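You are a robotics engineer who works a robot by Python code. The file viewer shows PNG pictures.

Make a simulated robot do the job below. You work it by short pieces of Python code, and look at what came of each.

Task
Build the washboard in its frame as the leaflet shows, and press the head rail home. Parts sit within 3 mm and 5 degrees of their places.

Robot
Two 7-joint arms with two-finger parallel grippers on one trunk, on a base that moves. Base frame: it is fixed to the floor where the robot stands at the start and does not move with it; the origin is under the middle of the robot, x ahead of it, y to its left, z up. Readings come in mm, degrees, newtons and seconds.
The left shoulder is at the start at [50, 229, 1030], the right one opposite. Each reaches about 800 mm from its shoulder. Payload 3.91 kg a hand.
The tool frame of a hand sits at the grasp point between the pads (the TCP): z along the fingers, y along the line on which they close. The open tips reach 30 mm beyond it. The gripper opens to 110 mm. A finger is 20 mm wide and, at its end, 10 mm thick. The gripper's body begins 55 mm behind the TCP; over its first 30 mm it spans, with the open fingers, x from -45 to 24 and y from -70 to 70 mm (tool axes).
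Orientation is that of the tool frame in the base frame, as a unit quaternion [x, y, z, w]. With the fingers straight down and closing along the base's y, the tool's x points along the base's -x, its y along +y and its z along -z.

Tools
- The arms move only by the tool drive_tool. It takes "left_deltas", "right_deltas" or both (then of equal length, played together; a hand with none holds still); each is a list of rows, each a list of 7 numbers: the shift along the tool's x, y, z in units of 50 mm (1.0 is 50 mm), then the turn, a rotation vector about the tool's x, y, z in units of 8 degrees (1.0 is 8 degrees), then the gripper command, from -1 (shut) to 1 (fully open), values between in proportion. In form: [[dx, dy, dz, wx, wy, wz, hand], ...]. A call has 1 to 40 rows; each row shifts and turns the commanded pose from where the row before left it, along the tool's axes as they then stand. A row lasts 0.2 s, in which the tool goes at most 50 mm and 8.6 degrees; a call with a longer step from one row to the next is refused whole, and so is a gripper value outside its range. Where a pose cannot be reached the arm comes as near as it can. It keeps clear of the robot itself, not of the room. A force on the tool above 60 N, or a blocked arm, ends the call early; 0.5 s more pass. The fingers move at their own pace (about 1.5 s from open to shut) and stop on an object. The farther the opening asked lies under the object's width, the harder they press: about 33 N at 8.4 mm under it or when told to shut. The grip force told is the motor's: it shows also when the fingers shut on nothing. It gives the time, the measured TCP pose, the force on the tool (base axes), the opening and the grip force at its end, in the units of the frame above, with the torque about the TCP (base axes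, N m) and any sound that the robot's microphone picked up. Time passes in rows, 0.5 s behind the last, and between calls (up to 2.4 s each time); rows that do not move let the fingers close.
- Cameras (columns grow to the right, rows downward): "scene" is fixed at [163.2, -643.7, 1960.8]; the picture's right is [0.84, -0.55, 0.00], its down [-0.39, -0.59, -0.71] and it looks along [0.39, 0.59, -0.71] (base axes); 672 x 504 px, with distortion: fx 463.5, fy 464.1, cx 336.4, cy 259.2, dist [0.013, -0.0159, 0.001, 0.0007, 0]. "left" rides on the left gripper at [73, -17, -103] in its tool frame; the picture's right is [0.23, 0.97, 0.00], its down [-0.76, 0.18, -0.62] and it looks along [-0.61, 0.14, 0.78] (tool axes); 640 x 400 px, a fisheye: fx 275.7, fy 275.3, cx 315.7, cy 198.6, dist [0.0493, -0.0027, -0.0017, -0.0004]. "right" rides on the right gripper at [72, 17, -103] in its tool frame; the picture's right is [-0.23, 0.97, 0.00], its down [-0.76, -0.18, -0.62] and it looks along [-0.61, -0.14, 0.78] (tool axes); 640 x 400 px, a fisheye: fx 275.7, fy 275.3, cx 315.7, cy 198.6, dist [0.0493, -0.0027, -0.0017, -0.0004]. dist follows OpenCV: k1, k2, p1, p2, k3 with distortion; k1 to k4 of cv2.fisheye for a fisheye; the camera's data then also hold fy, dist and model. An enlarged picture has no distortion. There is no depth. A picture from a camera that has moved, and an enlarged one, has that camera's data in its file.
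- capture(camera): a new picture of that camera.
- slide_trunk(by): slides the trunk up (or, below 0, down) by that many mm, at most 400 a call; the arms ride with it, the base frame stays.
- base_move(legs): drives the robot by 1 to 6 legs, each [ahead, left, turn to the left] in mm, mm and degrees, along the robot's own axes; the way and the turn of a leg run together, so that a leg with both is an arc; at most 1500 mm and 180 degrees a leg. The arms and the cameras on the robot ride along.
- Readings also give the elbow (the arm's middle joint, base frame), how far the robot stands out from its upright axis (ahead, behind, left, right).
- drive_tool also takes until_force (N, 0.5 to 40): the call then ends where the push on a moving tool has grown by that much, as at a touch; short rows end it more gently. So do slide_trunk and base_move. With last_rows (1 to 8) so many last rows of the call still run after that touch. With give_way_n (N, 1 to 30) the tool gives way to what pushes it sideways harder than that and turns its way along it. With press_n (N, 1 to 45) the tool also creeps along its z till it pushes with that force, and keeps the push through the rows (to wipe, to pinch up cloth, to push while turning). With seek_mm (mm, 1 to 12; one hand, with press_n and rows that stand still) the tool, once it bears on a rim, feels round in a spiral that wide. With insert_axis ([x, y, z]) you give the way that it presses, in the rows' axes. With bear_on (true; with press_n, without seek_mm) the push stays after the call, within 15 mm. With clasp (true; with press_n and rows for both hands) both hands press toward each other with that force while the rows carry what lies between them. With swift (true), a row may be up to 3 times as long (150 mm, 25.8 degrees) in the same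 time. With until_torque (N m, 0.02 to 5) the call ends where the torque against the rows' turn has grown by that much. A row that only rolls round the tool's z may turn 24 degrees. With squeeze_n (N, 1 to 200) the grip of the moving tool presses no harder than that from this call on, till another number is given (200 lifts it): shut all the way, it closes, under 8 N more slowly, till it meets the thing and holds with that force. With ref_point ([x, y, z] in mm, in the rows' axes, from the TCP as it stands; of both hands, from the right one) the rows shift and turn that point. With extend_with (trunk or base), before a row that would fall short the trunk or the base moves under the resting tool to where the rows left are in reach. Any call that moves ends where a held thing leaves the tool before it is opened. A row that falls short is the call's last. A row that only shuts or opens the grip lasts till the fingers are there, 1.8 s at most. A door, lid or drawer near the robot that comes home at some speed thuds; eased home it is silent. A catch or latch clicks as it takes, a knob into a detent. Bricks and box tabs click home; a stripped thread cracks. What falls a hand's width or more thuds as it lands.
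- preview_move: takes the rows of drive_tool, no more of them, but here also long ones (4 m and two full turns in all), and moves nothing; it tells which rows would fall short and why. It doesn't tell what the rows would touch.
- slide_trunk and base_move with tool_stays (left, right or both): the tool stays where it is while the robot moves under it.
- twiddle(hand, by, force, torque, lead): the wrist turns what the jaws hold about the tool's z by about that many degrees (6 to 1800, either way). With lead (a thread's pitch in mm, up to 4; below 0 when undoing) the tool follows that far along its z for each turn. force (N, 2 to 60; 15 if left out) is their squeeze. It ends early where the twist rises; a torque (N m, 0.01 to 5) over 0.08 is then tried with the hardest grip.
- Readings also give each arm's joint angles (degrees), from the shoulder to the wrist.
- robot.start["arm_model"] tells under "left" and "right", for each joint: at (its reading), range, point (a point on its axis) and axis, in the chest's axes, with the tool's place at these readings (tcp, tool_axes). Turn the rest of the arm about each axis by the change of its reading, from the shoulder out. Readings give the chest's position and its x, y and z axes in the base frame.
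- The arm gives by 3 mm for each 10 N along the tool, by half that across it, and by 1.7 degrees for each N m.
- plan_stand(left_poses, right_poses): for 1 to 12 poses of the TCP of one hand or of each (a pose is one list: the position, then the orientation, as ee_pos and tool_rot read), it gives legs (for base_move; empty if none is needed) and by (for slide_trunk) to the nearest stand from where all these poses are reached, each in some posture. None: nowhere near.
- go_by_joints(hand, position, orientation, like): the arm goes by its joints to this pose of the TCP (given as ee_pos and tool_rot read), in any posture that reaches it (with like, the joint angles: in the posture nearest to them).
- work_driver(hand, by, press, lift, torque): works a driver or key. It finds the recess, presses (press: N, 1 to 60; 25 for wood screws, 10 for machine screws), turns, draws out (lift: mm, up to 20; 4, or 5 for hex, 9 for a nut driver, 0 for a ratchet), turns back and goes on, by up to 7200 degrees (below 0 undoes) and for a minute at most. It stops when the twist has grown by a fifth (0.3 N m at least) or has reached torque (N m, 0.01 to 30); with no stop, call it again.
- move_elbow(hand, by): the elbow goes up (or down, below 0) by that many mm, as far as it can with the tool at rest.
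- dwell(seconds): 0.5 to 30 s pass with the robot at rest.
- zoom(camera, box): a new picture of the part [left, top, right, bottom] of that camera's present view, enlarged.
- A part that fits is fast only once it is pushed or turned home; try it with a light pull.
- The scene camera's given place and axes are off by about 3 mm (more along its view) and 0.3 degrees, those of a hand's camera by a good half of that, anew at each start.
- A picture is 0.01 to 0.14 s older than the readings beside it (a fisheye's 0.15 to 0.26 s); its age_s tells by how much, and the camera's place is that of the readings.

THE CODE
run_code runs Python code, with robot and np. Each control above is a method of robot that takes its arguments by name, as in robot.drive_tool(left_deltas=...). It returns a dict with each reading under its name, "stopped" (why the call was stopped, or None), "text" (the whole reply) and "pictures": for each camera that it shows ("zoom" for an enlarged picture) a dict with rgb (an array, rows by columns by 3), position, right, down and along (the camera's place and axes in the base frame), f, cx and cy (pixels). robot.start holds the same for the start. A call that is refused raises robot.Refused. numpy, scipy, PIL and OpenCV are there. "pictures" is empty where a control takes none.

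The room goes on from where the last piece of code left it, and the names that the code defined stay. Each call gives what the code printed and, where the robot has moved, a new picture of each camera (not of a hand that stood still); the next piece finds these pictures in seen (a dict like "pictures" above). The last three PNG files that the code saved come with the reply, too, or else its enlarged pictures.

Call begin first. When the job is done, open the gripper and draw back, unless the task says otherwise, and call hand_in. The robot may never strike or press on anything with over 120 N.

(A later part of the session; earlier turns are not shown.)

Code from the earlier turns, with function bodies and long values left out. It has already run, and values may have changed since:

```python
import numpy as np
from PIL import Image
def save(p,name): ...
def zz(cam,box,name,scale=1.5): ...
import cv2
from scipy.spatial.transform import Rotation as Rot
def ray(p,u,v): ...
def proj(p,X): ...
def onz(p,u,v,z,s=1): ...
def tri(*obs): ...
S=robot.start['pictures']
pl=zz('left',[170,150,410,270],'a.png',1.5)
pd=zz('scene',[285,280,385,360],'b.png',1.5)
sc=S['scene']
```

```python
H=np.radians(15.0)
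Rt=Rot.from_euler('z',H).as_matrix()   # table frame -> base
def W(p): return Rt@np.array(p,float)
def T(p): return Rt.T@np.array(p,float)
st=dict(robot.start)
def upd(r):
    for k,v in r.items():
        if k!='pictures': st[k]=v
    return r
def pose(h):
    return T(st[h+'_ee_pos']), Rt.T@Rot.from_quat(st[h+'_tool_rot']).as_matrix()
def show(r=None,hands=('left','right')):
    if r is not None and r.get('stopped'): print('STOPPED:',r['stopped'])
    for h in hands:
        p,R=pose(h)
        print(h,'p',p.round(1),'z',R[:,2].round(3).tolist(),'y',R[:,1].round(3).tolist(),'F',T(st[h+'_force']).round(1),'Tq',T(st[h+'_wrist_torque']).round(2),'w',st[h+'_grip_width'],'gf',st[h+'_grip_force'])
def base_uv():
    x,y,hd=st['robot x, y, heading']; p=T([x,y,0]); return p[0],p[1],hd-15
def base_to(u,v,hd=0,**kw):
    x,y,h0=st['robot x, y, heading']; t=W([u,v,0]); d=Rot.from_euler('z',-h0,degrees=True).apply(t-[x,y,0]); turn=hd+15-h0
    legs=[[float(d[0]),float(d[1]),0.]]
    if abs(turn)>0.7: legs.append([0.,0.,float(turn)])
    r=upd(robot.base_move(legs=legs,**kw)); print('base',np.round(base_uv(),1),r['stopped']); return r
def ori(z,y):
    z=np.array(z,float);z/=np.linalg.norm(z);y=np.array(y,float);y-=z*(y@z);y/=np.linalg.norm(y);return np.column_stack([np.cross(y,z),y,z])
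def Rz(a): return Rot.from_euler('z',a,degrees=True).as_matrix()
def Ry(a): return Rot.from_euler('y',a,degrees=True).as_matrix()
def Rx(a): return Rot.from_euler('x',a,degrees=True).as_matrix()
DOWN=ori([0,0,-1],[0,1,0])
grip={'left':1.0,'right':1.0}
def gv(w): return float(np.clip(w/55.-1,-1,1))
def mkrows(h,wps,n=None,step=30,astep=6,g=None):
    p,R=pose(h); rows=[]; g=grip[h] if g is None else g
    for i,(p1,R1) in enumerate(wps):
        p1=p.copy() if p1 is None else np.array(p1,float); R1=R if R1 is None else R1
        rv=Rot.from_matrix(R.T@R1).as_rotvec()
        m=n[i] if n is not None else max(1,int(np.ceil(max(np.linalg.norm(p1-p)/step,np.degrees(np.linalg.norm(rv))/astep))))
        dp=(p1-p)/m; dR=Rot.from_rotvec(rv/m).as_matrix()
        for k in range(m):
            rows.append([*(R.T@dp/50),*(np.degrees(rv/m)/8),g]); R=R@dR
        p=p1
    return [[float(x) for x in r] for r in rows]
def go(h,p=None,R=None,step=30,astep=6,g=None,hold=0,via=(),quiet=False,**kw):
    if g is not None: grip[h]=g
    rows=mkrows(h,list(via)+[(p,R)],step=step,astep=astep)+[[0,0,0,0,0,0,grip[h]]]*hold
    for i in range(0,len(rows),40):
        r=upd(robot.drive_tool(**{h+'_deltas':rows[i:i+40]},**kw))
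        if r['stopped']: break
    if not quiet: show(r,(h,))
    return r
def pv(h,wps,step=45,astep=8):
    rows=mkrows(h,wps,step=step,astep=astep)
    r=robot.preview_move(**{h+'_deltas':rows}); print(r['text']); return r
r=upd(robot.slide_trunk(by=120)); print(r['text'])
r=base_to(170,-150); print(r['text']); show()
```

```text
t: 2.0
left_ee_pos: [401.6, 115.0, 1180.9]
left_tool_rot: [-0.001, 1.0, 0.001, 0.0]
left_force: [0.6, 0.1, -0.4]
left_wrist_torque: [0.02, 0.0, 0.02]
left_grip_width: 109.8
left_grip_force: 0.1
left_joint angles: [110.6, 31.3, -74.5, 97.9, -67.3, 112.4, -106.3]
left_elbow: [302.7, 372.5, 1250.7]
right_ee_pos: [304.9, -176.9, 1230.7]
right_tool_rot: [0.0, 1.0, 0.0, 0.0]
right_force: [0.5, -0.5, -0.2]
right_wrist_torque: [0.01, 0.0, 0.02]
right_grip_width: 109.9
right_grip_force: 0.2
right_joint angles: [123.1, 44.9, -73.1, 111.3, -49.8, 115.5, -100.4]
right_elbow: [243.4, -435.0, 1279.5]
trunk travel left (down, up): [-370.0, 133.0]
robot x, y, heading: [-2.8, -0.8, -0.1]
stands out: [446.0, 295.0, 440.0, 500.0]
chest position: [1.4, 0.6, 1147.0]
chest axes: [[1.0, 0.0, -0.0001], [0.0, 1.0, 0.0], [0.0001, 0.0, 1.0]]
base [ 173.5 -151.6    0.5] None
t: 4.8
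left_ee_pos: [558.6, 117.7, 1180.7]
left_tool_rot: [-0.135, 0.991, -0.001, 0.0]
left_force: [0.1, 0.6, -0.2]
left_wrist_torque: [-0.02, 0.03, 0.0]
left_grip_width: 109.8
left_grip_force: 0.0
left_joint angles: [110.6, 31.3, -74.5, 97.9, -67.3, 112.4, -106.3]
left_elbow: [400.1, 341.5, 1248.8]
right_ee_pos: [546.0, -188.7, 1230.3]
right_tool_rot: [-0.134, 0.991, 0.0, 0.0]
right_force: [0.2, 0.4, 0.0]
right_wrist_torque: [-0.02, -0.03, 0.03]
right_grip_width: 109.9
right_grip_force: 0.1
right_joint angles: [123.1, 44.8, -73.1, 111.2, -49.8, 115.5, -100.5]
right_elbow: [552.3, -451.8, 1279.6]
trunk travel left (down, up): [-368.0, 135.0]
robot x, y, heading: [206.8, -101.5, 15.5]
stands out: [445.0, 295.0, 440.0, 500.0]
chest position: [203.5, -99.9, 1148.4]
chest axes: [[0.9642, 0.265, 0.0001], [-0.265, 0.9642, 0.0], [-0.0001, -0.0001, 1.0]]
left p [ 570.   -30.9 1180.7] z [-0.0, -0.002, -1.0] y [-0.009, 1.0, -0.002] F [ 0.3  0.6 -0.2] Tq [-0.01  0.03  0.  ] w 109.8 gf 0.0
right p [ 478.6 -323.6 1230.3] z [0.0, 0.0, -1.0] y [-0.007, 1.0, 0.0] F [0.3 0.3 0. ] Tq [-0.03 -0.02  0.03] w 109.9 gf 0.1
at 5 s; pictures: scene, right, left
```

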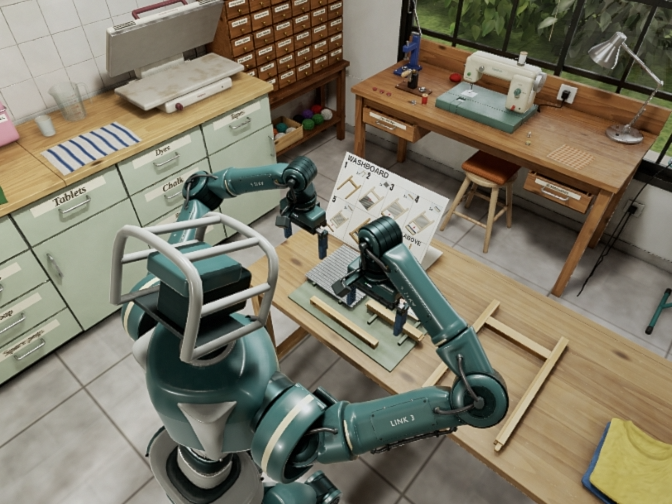

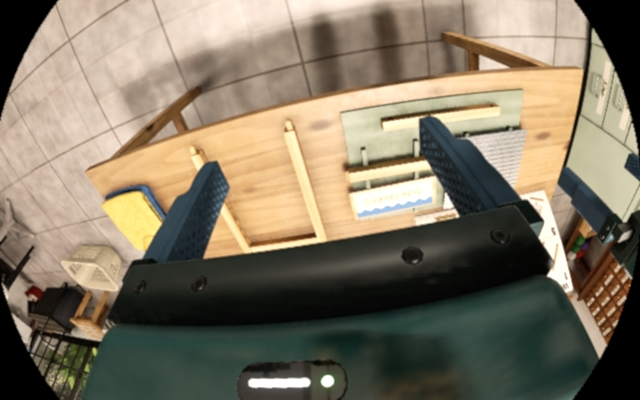

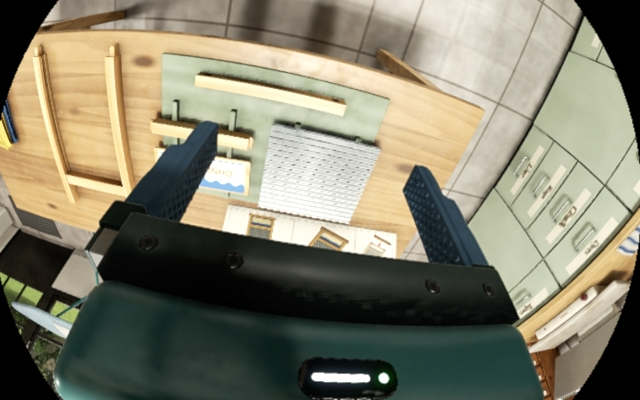

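```python
go('left',[620,20,1000],DOWN)
go('right',[600,-520,1000],DOWN)
from PIL import ImageDraw
def projv(p,X):
    d=X-p['position']; x,y,z=d@p['right'],d@p['down'],d@p['along']; m=p.get('model')
    if m=='fisheye':
        r=np.hypot(x,y)+1e-9; t=np.arctan2(r,z); k=p['dist']; td=t*(1+k[0]*t**2+k[1]*t**4+k[2]*t**6+k[3]*t**8)
        return p['cx']+p['f']*td*x/r,p['cy']+p['fy']*td*y/r
    x=x/z;y=y/z
    if m=='radial':
        k1,k2,p1,p2,k3=p['dist'];r2=x*x+y*y;c=1+k1*r2+k2*r2*r2
        x,y=x*c+2*p1*x*y+p2*(r2+2*x*x),y*c+p1*(r2+2*y*y)+2*p2*x*y
    return p['cx']+p['f']*x,p['cy']+p.get('fy',p['f'])*y
def TP(p):
    q=dict(p)
    for k in ('position','right','down','along'): q[k]=T(p[k])
    return q
def cap(cam): return TP(robot.capture(camera=cam)['pictures'][cam])
def zat(cam,X,half,name=None,scale=1.5):
    # enlarged picture about table point X, half = half size in mm
    c=cap(cam); u,v=proj(c,X); d=np.linalg.norm(np.array(X)-c['position']); s=max(half/d*c['f'],8)
    Hh,Ww=c['rgb'].shape[:2]
    box=[max(0,u-s),max(0,v-s),min(Ww,u+s),min(Hh,v+s)]
    p=TP(robot.zoom(camera=cam,box=[int(round(b)) for b in box])['pictures']['zoom'])
    if name:
        im=Image.fromarray(p['rgb']); im.resize((int(im.width*scale),int(im.height*scale)),Image.LANCZOS).save(name)
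    return p
def ortho(p,z,ur,vr,name,ppm=None,grid=10):
    ppm=ppm or 1100/max(ur[1]-ur[0],vr[1]-vr[0])
    us=ur[1]-(np.arange(int((ur[1]-ur[0])*ppm))+.5)/ppm; vs=vr[1]-(np.arange(int((vr[1]-vr[0])*ppm))+.5)/ppm
    V,U=np.meshgrid(vs,us); X=np.stack([U,V,np.full_like(U,z)],-1); a,b=projv(p,X)
    im=Image.fromarray(cv2.remap(p['rgb'],a.astype('f'),b.astype('f'),cv2.INTER_CUBIC)); d=ImageDraw.Draw(im,'RGBA')
    if grid:
        for u in np.arange(np.ceil(ur[0]/grid)*grid,ur[1],grid):
            y=(ur[1]-u)*ppm; d.line([(0,y),(im.width,y)],fill=(0,0,255,70)); d.text((2,y-11),'%d'%u,fill=(255,0,0,255))
        for v in np.arange(np.ceil(vr[0]/grid)*grid,vr[1],grid):
            x=(vr[1]-v)*ppm; d.line([(x,0),(x,im.height)],fill=(0,0,255,70)); d.text((x+2,2),'%d'%v,fill=(255,0,0,255))
    im.save(name); return im
L1=zat('left',[720,20,812],130,'a.png',2)
R1=zat('right',[640,-520,805],150,'b.png',2)
```

```text
left p [ 618.7   23.1 1000.4] z [-0.002, 0.0, -1.0] y [0.001, 1.0, 0.0] F [ 0.3 -0.3  0.4] Tq [0.03 0.02 0.01] w 109.8 gf 0.1
right p [ 600.2 -519.8 1002.8] z [-0.001, 0.004, -1.0] y [0.001, 1.0, 0.004] F [-0.4 -0.5 -0.3] Tq [ 0.02 -0.01 -0.01] w 109.9 gf 0.0
at 9 s; pictures: scene, right, left, a.png, b.png
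```

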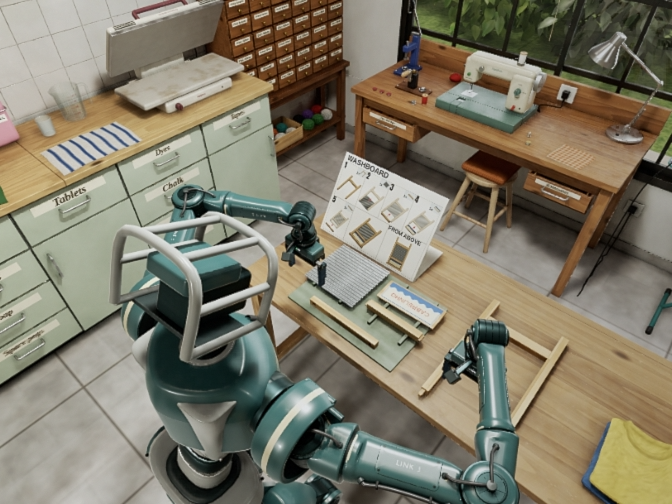

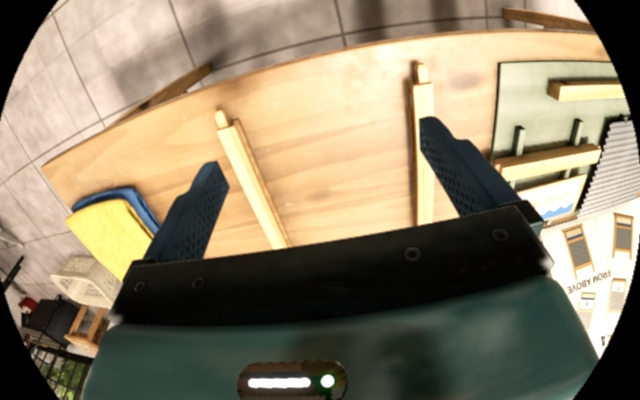

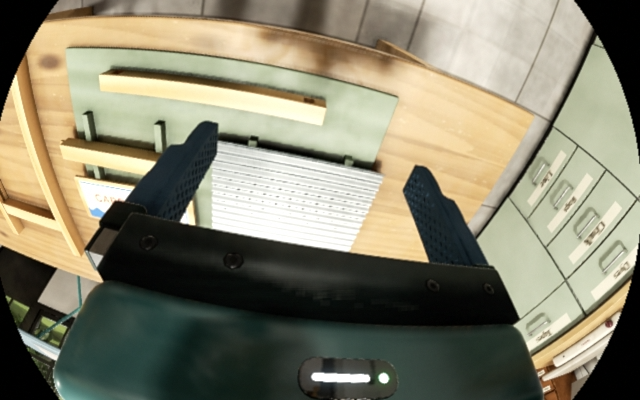

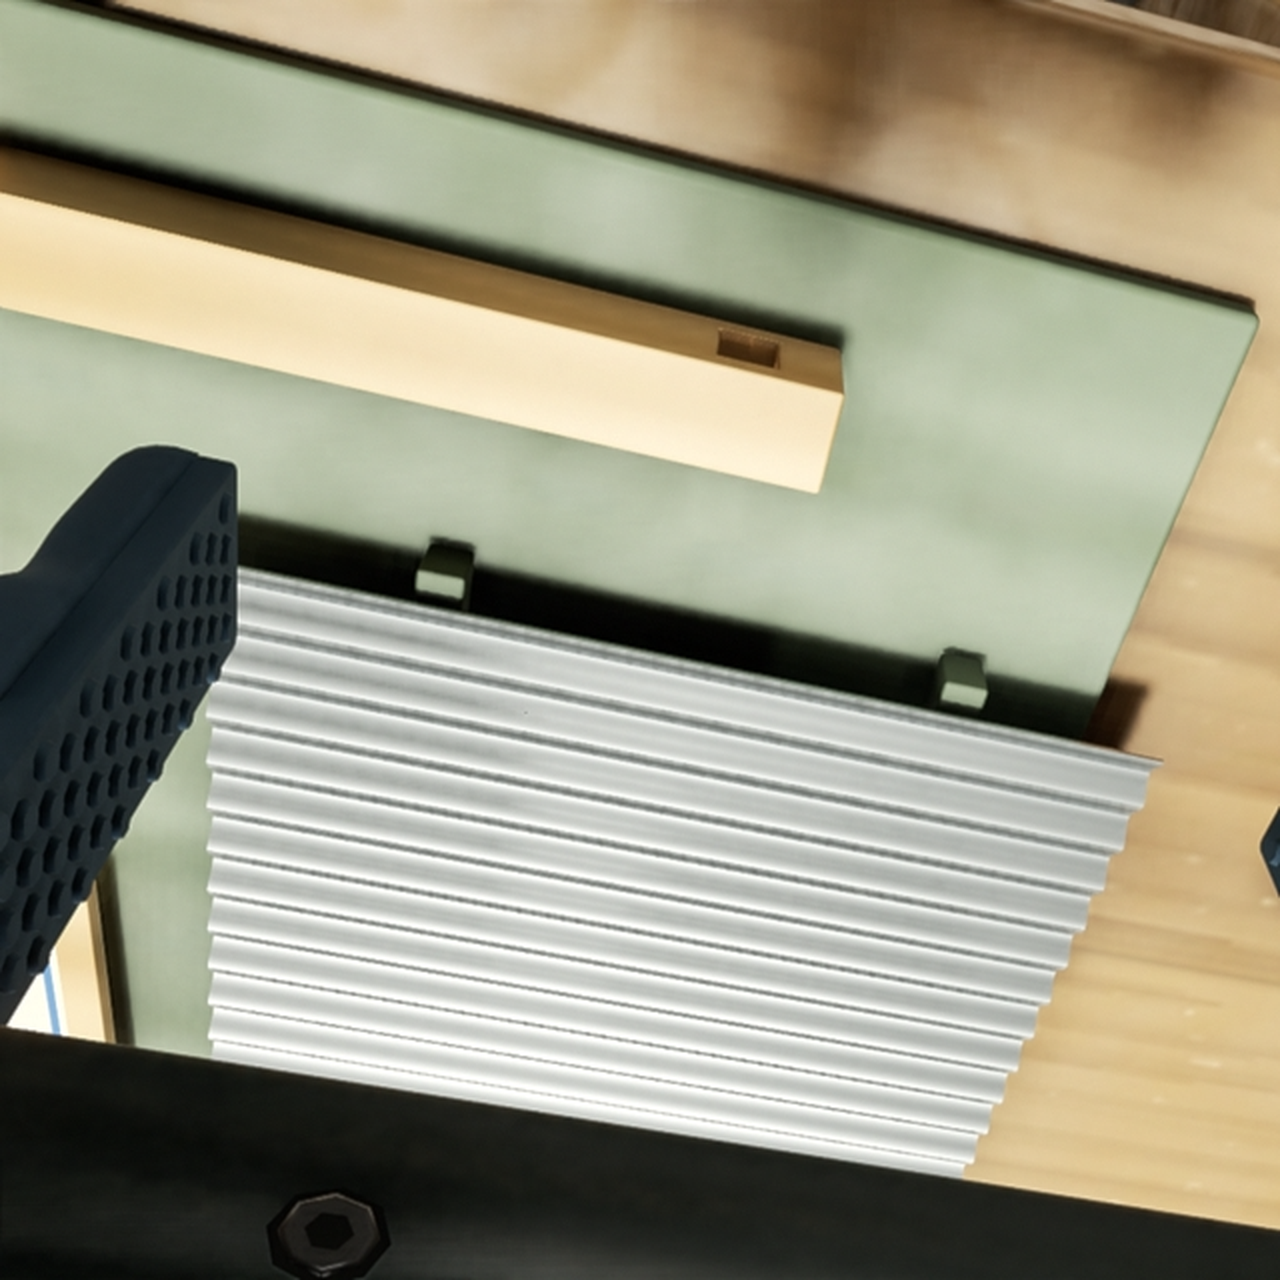

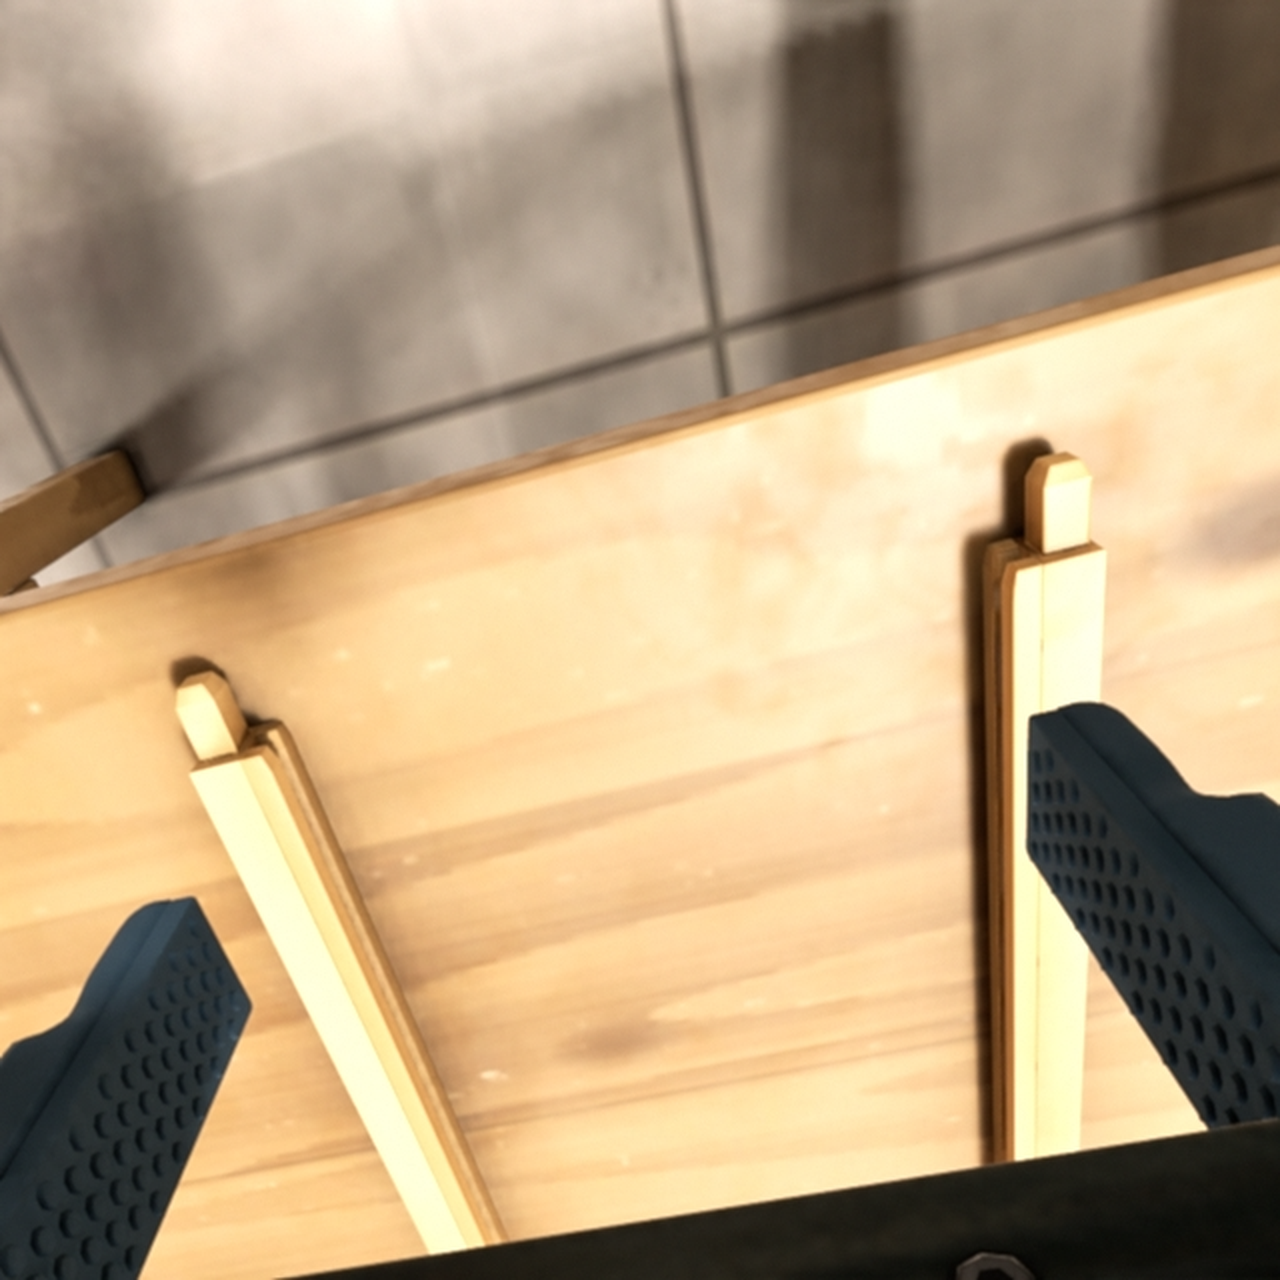

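```python
go('right',[640,-520,860],DOWN,g=-0.8)
go('right',[640,-520,840],DOWN)
r=go('right',[640,-520,812],DOWN,step=2,until_force=3)
print(r['text'])
go('right',[640,-520,880],DOWN,g=1)
a=zat('right',[645,-410,805],45,'a.png',1.5)
b=zat('right',[645,-632,805],45,'b.png',1.5)
R2a,R2b=a,b
```

```text
right p [ 638.4 -520.   857.3] z [0.001, -0.004, -1.0] y [-0.001, 1.0, -0.004] F [0.4 0.4 0.3] Tq [-0.02  0.01  0.  ] w 10.4 gf 0.1
right p [ 639.6 -520.5  841.4] z [0.002, -0.002, -1.0] y [-0.001, 1.0, -0.002] F [ 0.8  0.5 -0.2] Tq [-0.04  0.   -0.01] w 10.4 gf 0.0
STOPPED: stopped in row 8 (right hand): the force on the tool changed by as much as was asked; the commanded pose now lies on the row's line, as far along as the tool got
right p [ 640.6 -519.6  830. ] z [0.002, -0.002, -1.0] y [-0.001, 1.0, -0.002] F [-0.2 -0.9  1.4] Tq [0.01 0.05 0.01] w 10.4 gf 0.1
t: 13.7
left_ee_pos: [591.2, 182.7, 1000.5]
left_tool_rot: [-0.13, 0.992, 0.0, -0.001]
left_force: [-0.4, -0.3, 0.5]
left_wrist_torque: [0.02, 0.0, 0.07]
left_grip_width: 109.8
left_grip_force: 0.0
left_joint angles: [100.8, 42.4, -96.8, 104.4, -82.1, 88.6, -119.0]
left_elbow: [368.2, 383.9, 1193.5]
right_ee_pos: [753.3, -336.1, 830.0]
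right_tool_rot: [-0.131, 0.991, -0.001, 0.001]
right_force: [0.0, -0.9, 1.4]
right_wrist_torque: [0.0, 0.05, 0.01]
right_grip_width: 10.4
right_grip_force: 0.1
right_joint angles: [84.5, 61.5, -106.8, 89.7, -92.9, 68.4, -150.4]
right_elbow: [541.2, -516.9, 1131.6]
right joints allow a turn about the tool's z of: [320.0, -20.0]
trunk travel left (down, up): [-373.0, 130.0]
robot x, y, heading: [206.8, -101.5, 15.5]
stands out: [513.0, 295.0, 486.0, 557.0]
chest position: [204.2, -99.2, 1153.5]
chest axes: [[0.9641, 0.2654, 0.0001], [-0.2654, 0.9641, -0.0001], [-0.0001, 0.0, 1.0]]
stopped in row 8 (right hand): the force on the tool changed by as much as was asked; the commanded pose now lies on the row's line, as far along as the tool got
right p [ 642.  -518.8  880.7] z [-0.002, 0.002, -1.0] y [-0.003, 1.0, 0.002] F [-0.5  0.3 -0.5] Tq [-0.04  0.02  0.  ] w 60.5 gf 1.1
at 15 s; pictures: scene, right, a.png, b.png
```

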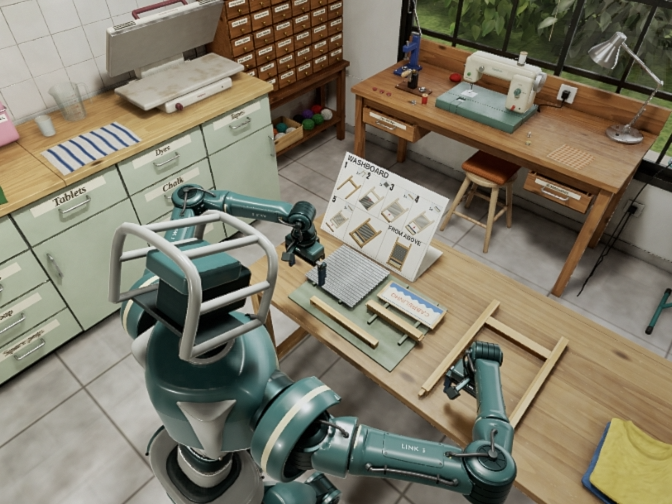

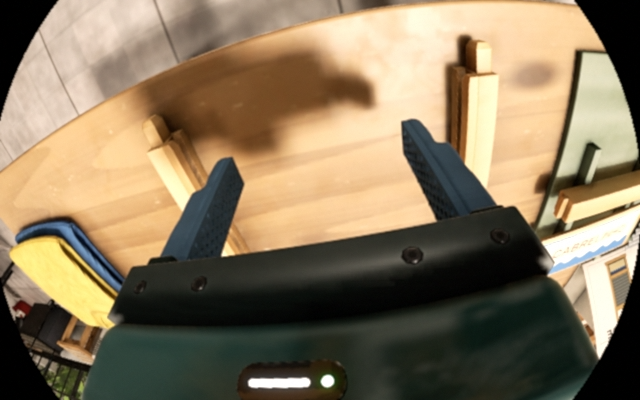

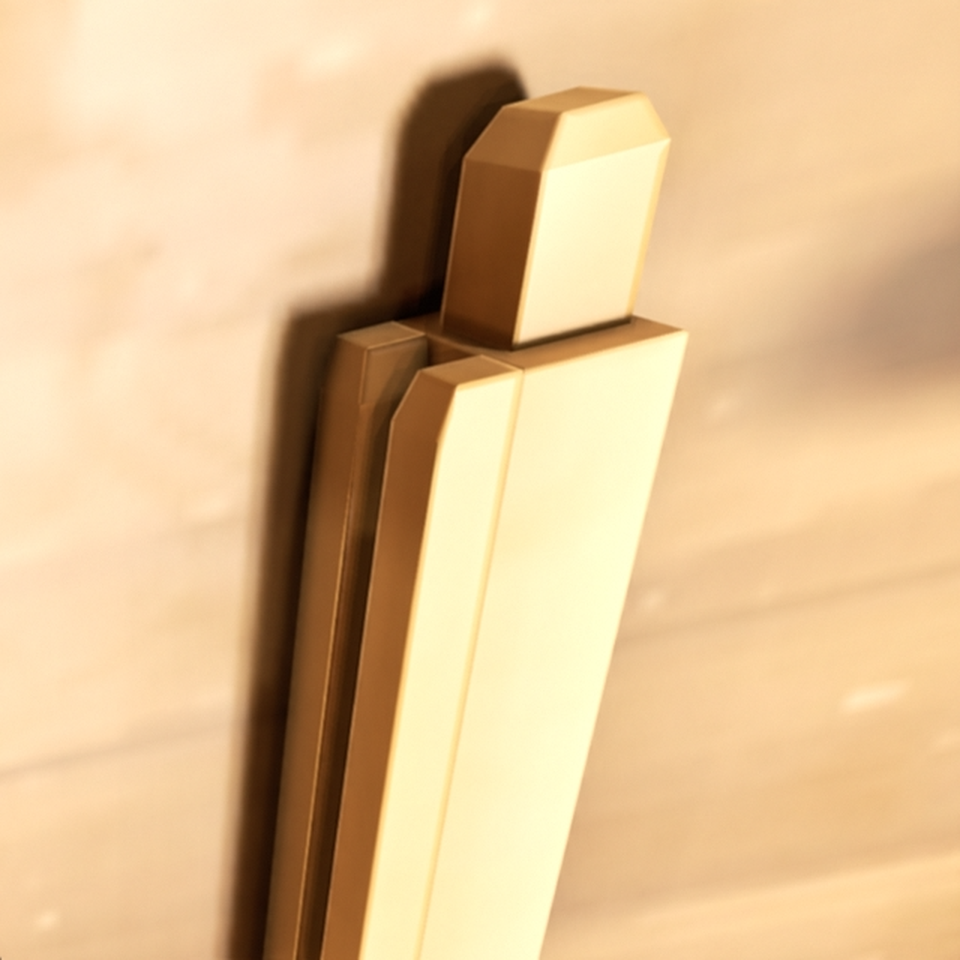

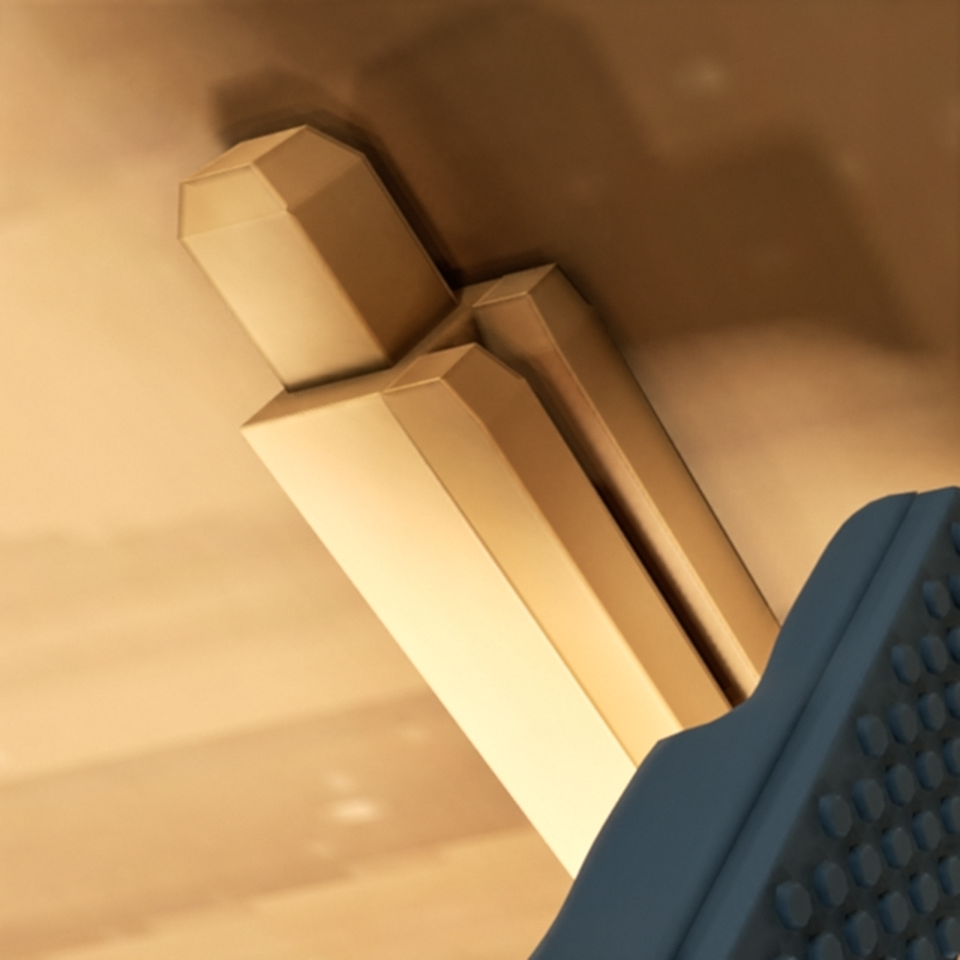

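```python
def TILT(a): return Ry(-a)@DOWN    # fingers lean forward by a degrees
print(TILT(45))
go('right',[590,-520,890],TILT(35),hold=2)
R3a=zat('right',[645,-410,812],40,'a.png',1.5)
R3b=zat('right',[645,-632,812],40,'b.png',1.5)
```

```text
[[-0.71  0.    0.71]
 [ 0.    1.    0.  ]
 [-0.71  0.   -0.71]]
right p [ 590.9 -520.3  889.9] z [0.57, -0.003, -0.822] y [0.009, 1.0, 0.003] F [0.2 0.  0.5] Tq [-0.02  0.01 -0.02] w 110.1 gf 0.1
at 17 s; pictures: scene, right, a.png, b.png
```

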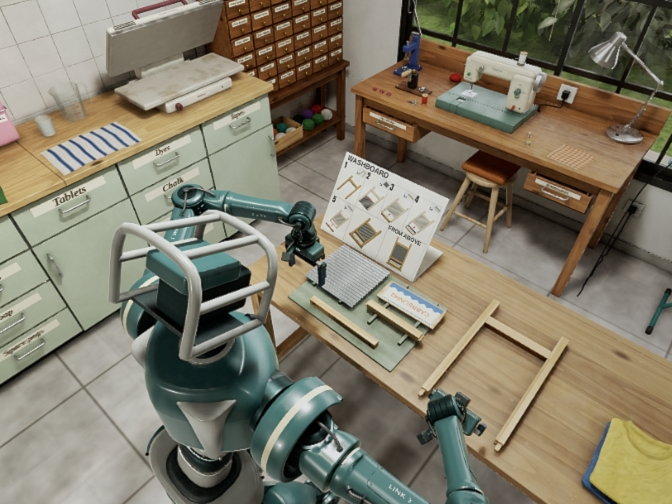

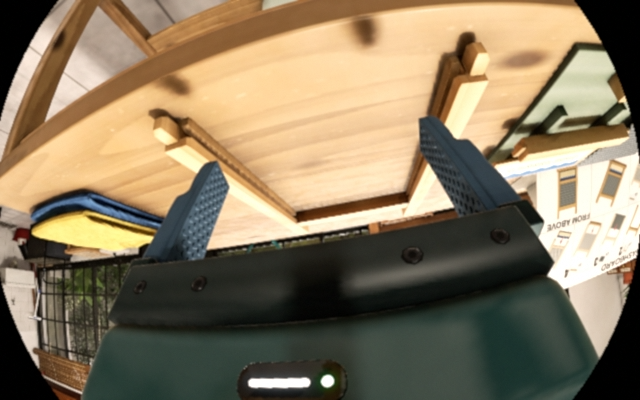

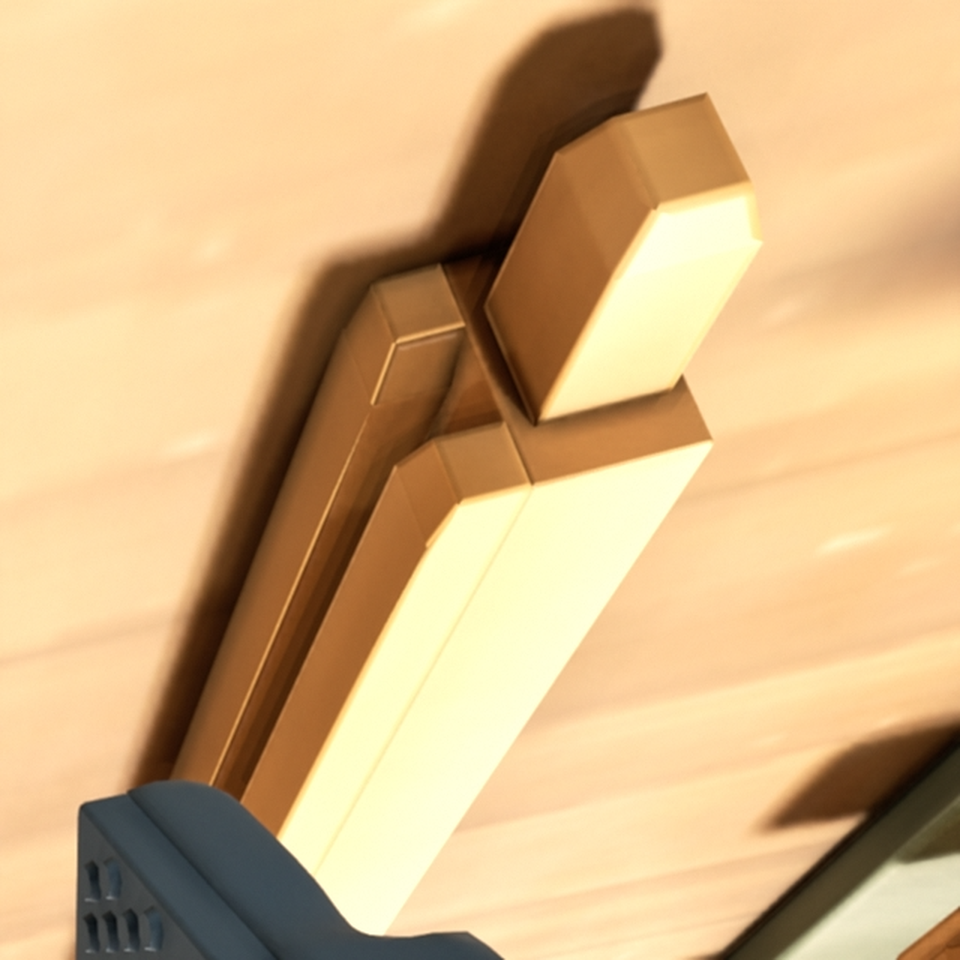

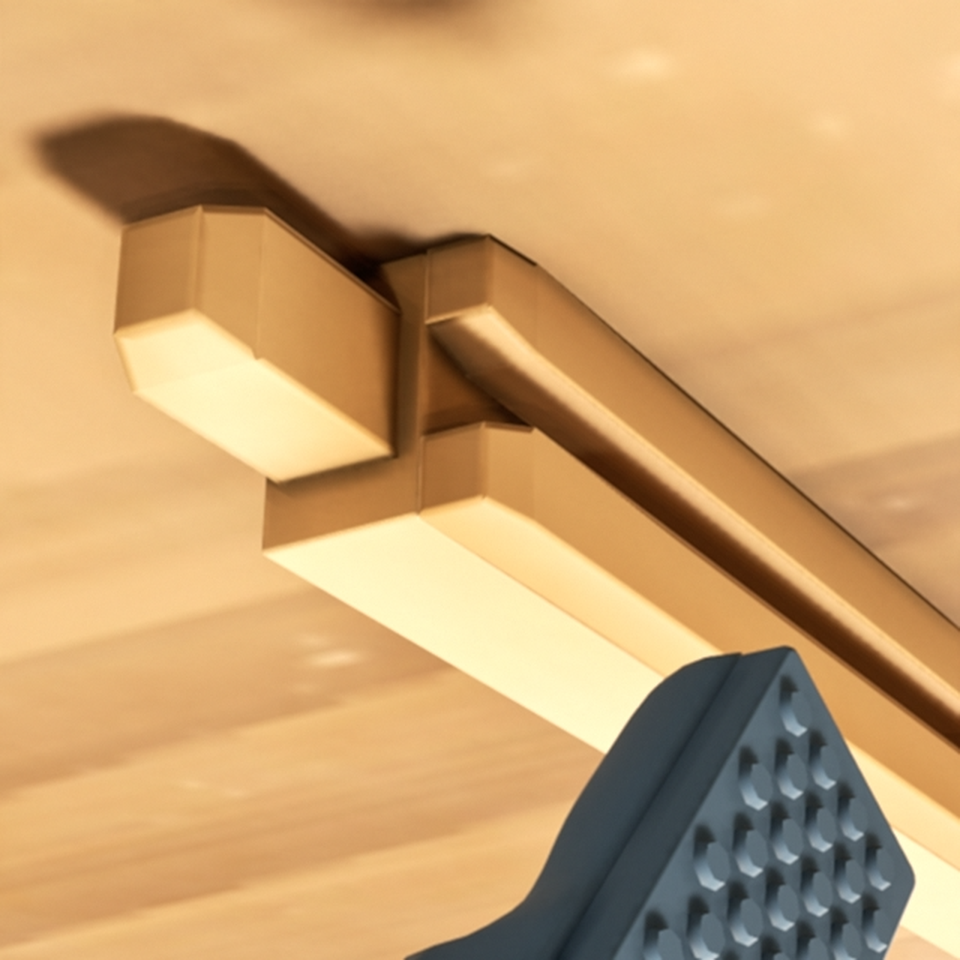

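```python
def t2(n,*o):
    X,e=tri(*o); print(n,X.round(1),e); return X
s=1.5
t2('L top outer',(R2a,688,333,s),(R3a,713,441,s),(R1,1105,550,2))
t2('L top seam',(R2a,521,371,s),(R3a,532,485,s))
t2('L top inner',(R2a,457,385,s),(R3a,458,504,s))
t2('L upper lip low inner',(R2a,419,370,s),(R3a,436,439,s))
t2('L upper lip low seam',(R2a,481,356,s),(R3a,503,422,s))
t2('L lower lip top inner',(R2a,368,349,s),(R3a,396,343,s))
t2('L lower lip top seam',(R2a,426,336,s),(R3a,465,326,s))
t2('L bottom inner',(R2a,339,335,s),(R3a,372,284,s))
t2('L tenon tip top in',(R2a,563,112,s),(R3a,657,208,s))
t2('L tenon tip top out',(R2a,643,94,s),(R3a,750,182,s))
t2('L tenon tip bot in',(R2a,500,109,s),(R3a,616,118,s))
t2('L tenon root top in',(R2a,514,345,s),(R3a,537,421,s))
t2('L tenon root top out',(R2a,632,316,s),(R3a,674,389,s))
t2('L tenon root bot in',(R2a,441,331,s),(R3a,487,310,s))
t2('R top outer',(R2b,241,428,s),(R3b,263,551,s),(R1,191,770,2))
t2('R top seam',(R2b,381,392,s),(R3b,418,513,s))
t2('R top inner',(R2b,441,378,s),(R3b,482,496,s))
t2('R upper lip low inner',(R2b,475,343,s),(R3b,485,423,s))
t2('R lower lip top inner',(R2b,528,293,s),(R3b,489,306,s))
t2('R lower lip top seam',(R2b,473,306,s),(R3b,428,323,s))
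t2('R bottom inner',(R2b,556,263,s),(R3b,490,236,s))
t2('R tenon tip top in',(R2b,252,163,s),(R3b,194,310,s))
t2('R tenon tip top out',(R2b,181,184,s),(R3b,115,333,s))
t2('R tenon tip bot in',(R2b,307,125,s),(R3b,200,206,s))
t2('R tenon root top in',(R2b,391,365,s),(R3b,394,456,s))
t2('R tenon root top out',(R2b,286,390,s),(R3b,276,483,s))
t2('R tenon root bot in',(R2b,457,300,s),(R3b,399,311,s))
go('left',[640,20,900],TILT(25),hold=2)
L2=zat('left',[720,20,820],125,'a.png',2)
L2b=zat('left',[720,80,820],40,'b.png',1.5)
```

```text
L top outer [ 619.9 -396.5  826.7] [1.15, 0.62, 0.59]
L top seam [ 620.  -410.9  826.4] [0.73, 0.73]
L top inner [ 619.8 -417.2  826.7] [0.84, 0.84]
L upper lip low inner [ 619.8 -417.1  819.4] [0.65, 0.65]
L upper lip low seam [ 620.  -411.2  819.3] [0.78, 0.78]
L lower lip top inner [ 619.9 -417.1  808.1] [0.74, 0.74]
L lower lip top seam [ 620.1 -411.1  808. ] [0.72, 0.72]
L bottom inner [ 619.8 -417.2  801.1] [0.81, 0.81]
L tenon tip top in [ 599.9 -407.1  818.6] [0.82, 0.82]
L tenon tip top out [ 600.2 -399.9  818.2] [0.9, 0.9]
L tenon tip bot in [ 600.1 -407.2  808.7] [0.51, 0.51]
L tenon root top in [ 619.2 -408.9  820.7] [0.86, 0.86]
L tenon root top out [ 619.  -397.9  820.9] [0.72, 0.72]
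L tenon root bot in [ 620.3 -408.8  806.7] [0.64, 0.64]
R top outer [ 621.6 -639.3  825.8] [0.28, 0.27, 0.54]
R top seam [ 621.1 -624.5  825.9] [0.01, 0.01]
R top inner [ 621.2 -618.5  825.7] [0.05, 0.05]
R upper lip low inner [ 620.9 -618.2  818.9] [0.04, 0.04]
R lower lip top inner [ 621.1 -618.2  807.4] [0.05, 0.05]
R lower lip top seam [ 621.  -624.   807.6] [0.02, 0.02]
R bottom inner [ 620.9 -618.1  800.4] [0.03, 0.03]
R tenon tip top in [ 601.3 -628.5  817.6] [0.07, 0.07]
R tenon tip top out [ 601.5 -635.9  817.7] [0.17, 0.17]
R tenon tip bot in [ 601.2 -628.4  808.2] [0.0, 0.0]
R tenon root top in [ 620.8 -626.6  820. ] [0.12, 0.12]
R tenon root top out [ 620.9 -638.1  819.8] [0.06, 0.06]
R tenon root bot in [ 620.5 -626.4  806. ] [0.06, 0.06]
left p [641.1  20.9 899.5] z [0.421, -0.002, -0.907] y [-0.001, 1.0, -0.003] F [0.  0.4 0.3] Tq [0.03 0.01 0.  ] w 109.8 gf 0.0
at 18 s; pictures: scene, left, a.png, b.png
```

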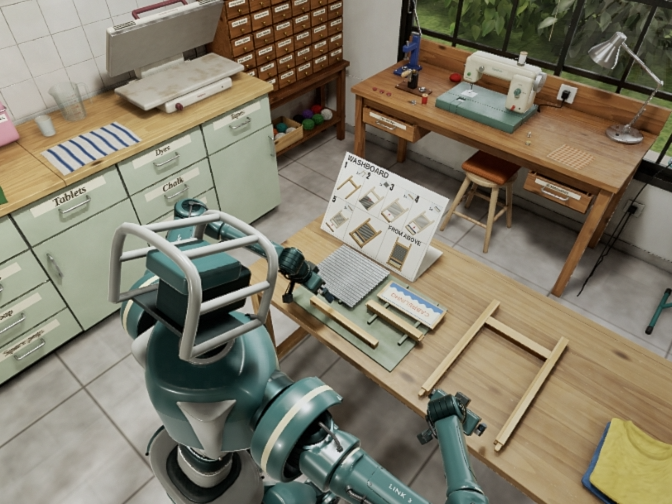

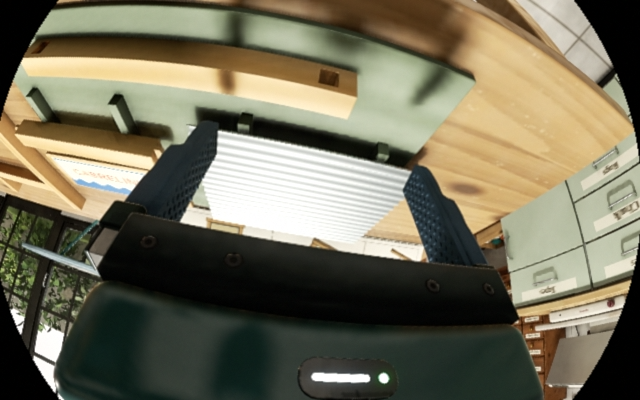

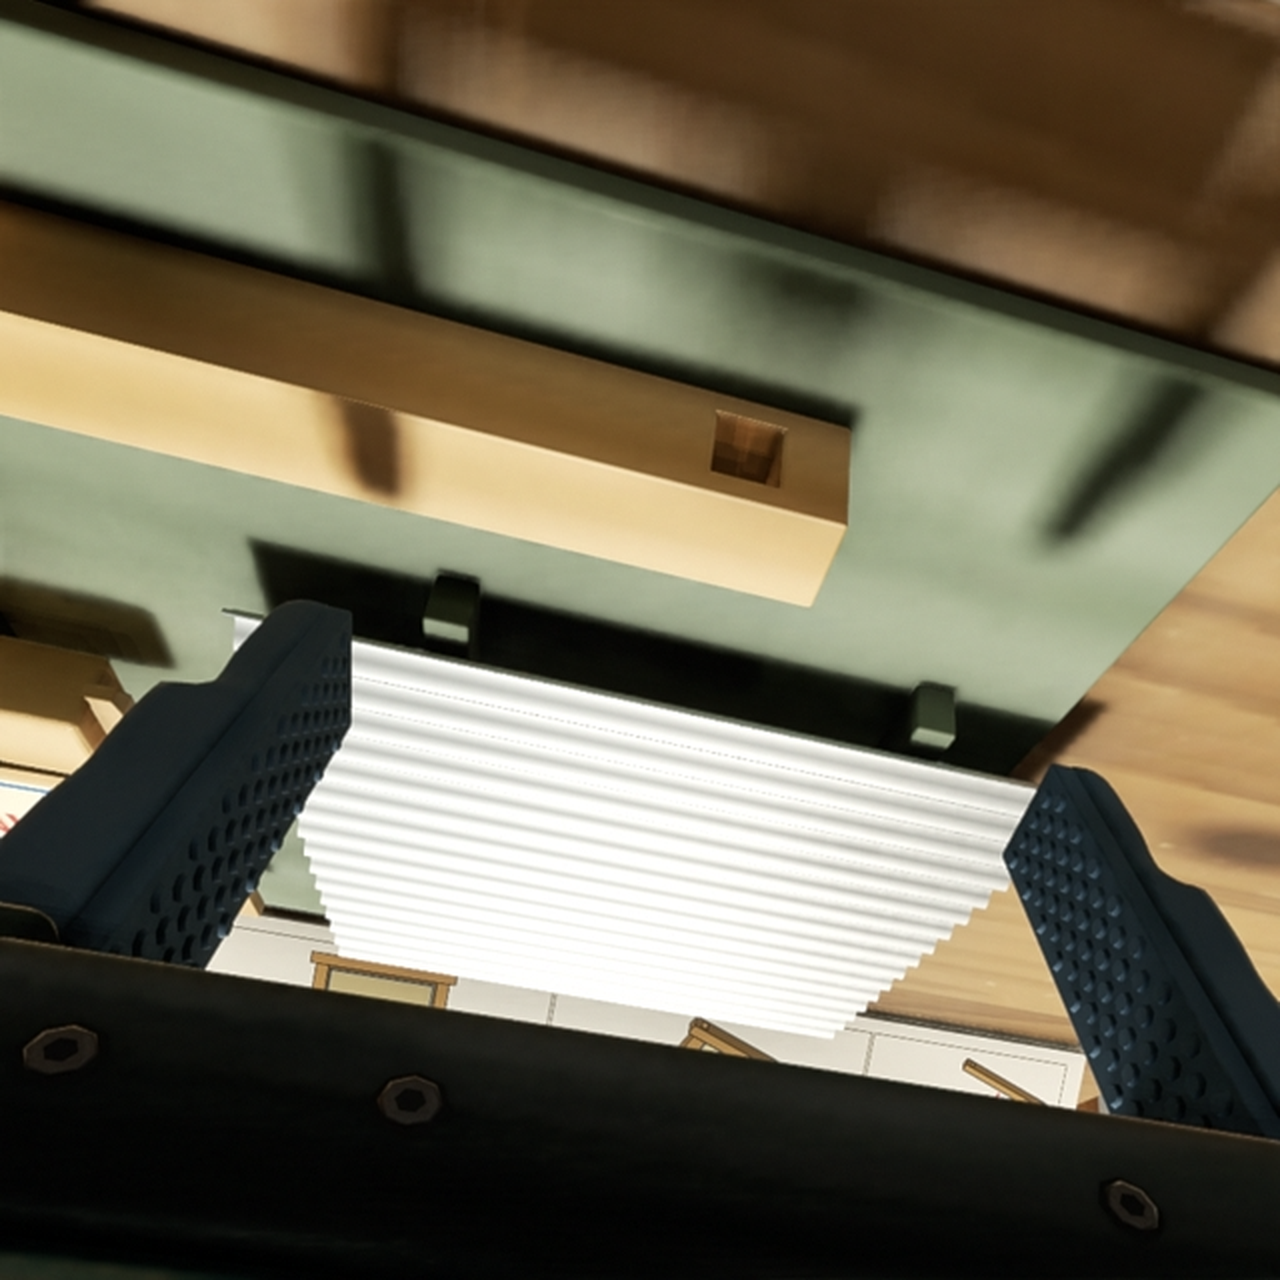

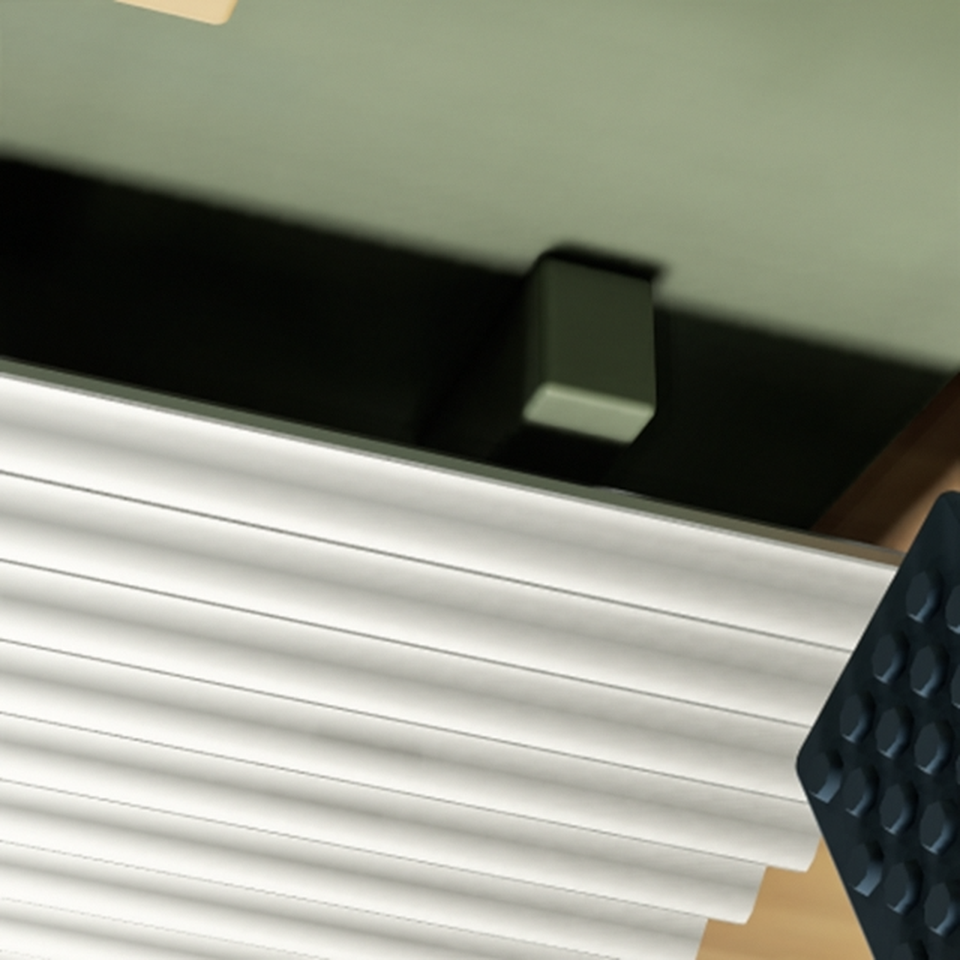

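```python
t2('head nl top',(L1,844,393,2),(L2,847,525,2))
t2('head fl top',(L1,819,492,2),(L2,810,605,2))
t2('head nl bot',(L1,841,349,2),(L2,850,429,2))
t2('mort bl',(L1,780,342,2),(L2,784,428,2))
t2('mort tl',(L1,778,368,2),(L2,780,487,2))
t2('mort tr',(L1,718,354,2),(L2,711,469,2))
t2('mort br',(L1,721,328,2),(L2,717,410,2))
t2('bar R top a',(L1,418,567,2),(L2,424,618,2))
t2('bar R top b',(L1,465,577,2),(L2,469,627,2))
t2('bar R bot b',(L1,474,549,2),(L2,479,584,2))
t2('bar L top a',(L1,944,679,2),(L2,916,724,2))
t2('bar L top b',(L1,987,688,2),(L2,954,732,2))
t2('bar L bot b',(L1,984,658,2),(L2,953,690,2))
go('left',[660,60,960],DOWN,hold=2)
L3=zat('left',[790,24,822],150,'a.png',2)
go('left',[680,-10,1000],DOWN,hold=2)
L4=zat('left',[800,24,822],150,'b.png',2)
```

```text
head nl top [638.6  39.6 833.7] [0.2, 0.2]
head fl top [658.5  39.7 833.4] [0.32, 0.32]
head nl bot [638.5  39.7 809.3] [0.34, 0.34]
mort bl [638.5  27.4 813.7] [0.23, 0.23]
mort tl [638.4  27.2 829. ] [0.03, 0.03]
mort tr [638.5  15.5 828.5] [0.28, 0.28]
mort br [638.6  15.4 813.4] [0.47, 0.47]
bar R top a [696.7 -36.1 824.4] [0.13, 0.13]
bar R top b [697.1 -26.5 823.9] [0.16, 0.16]
bar R bot b [696.5 -26.7 811.8] [0.22, 0.22]
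bar L top a [698.7  78.4 822.5] [0.15, 0.15]
bar L top b [699.   88.3 822.2] [0.26, 0.26]
bar L bot b [698.5  88.5 809.8] [0.58, 0.58]
left p [659.2  60.9 960.8] z [0.004, -0.003, -1.0] y [0.001, 1.0, -0.003] F [-0.2 -0.5  0.4] Tq [-0.   -0.04  0.  ] w 109.8 gf 0.1
left p [681.4 -11.2 998.7] z [-0.001, 0.006, -1.0] y [-0.001, 1.0, 0.006] F [0.2 0.1 0.3] Tq [0.01 0.02 0.  ] w 109.8 gf 0.1
at 21 s; pictures: scene, left, a.png, b.png
```

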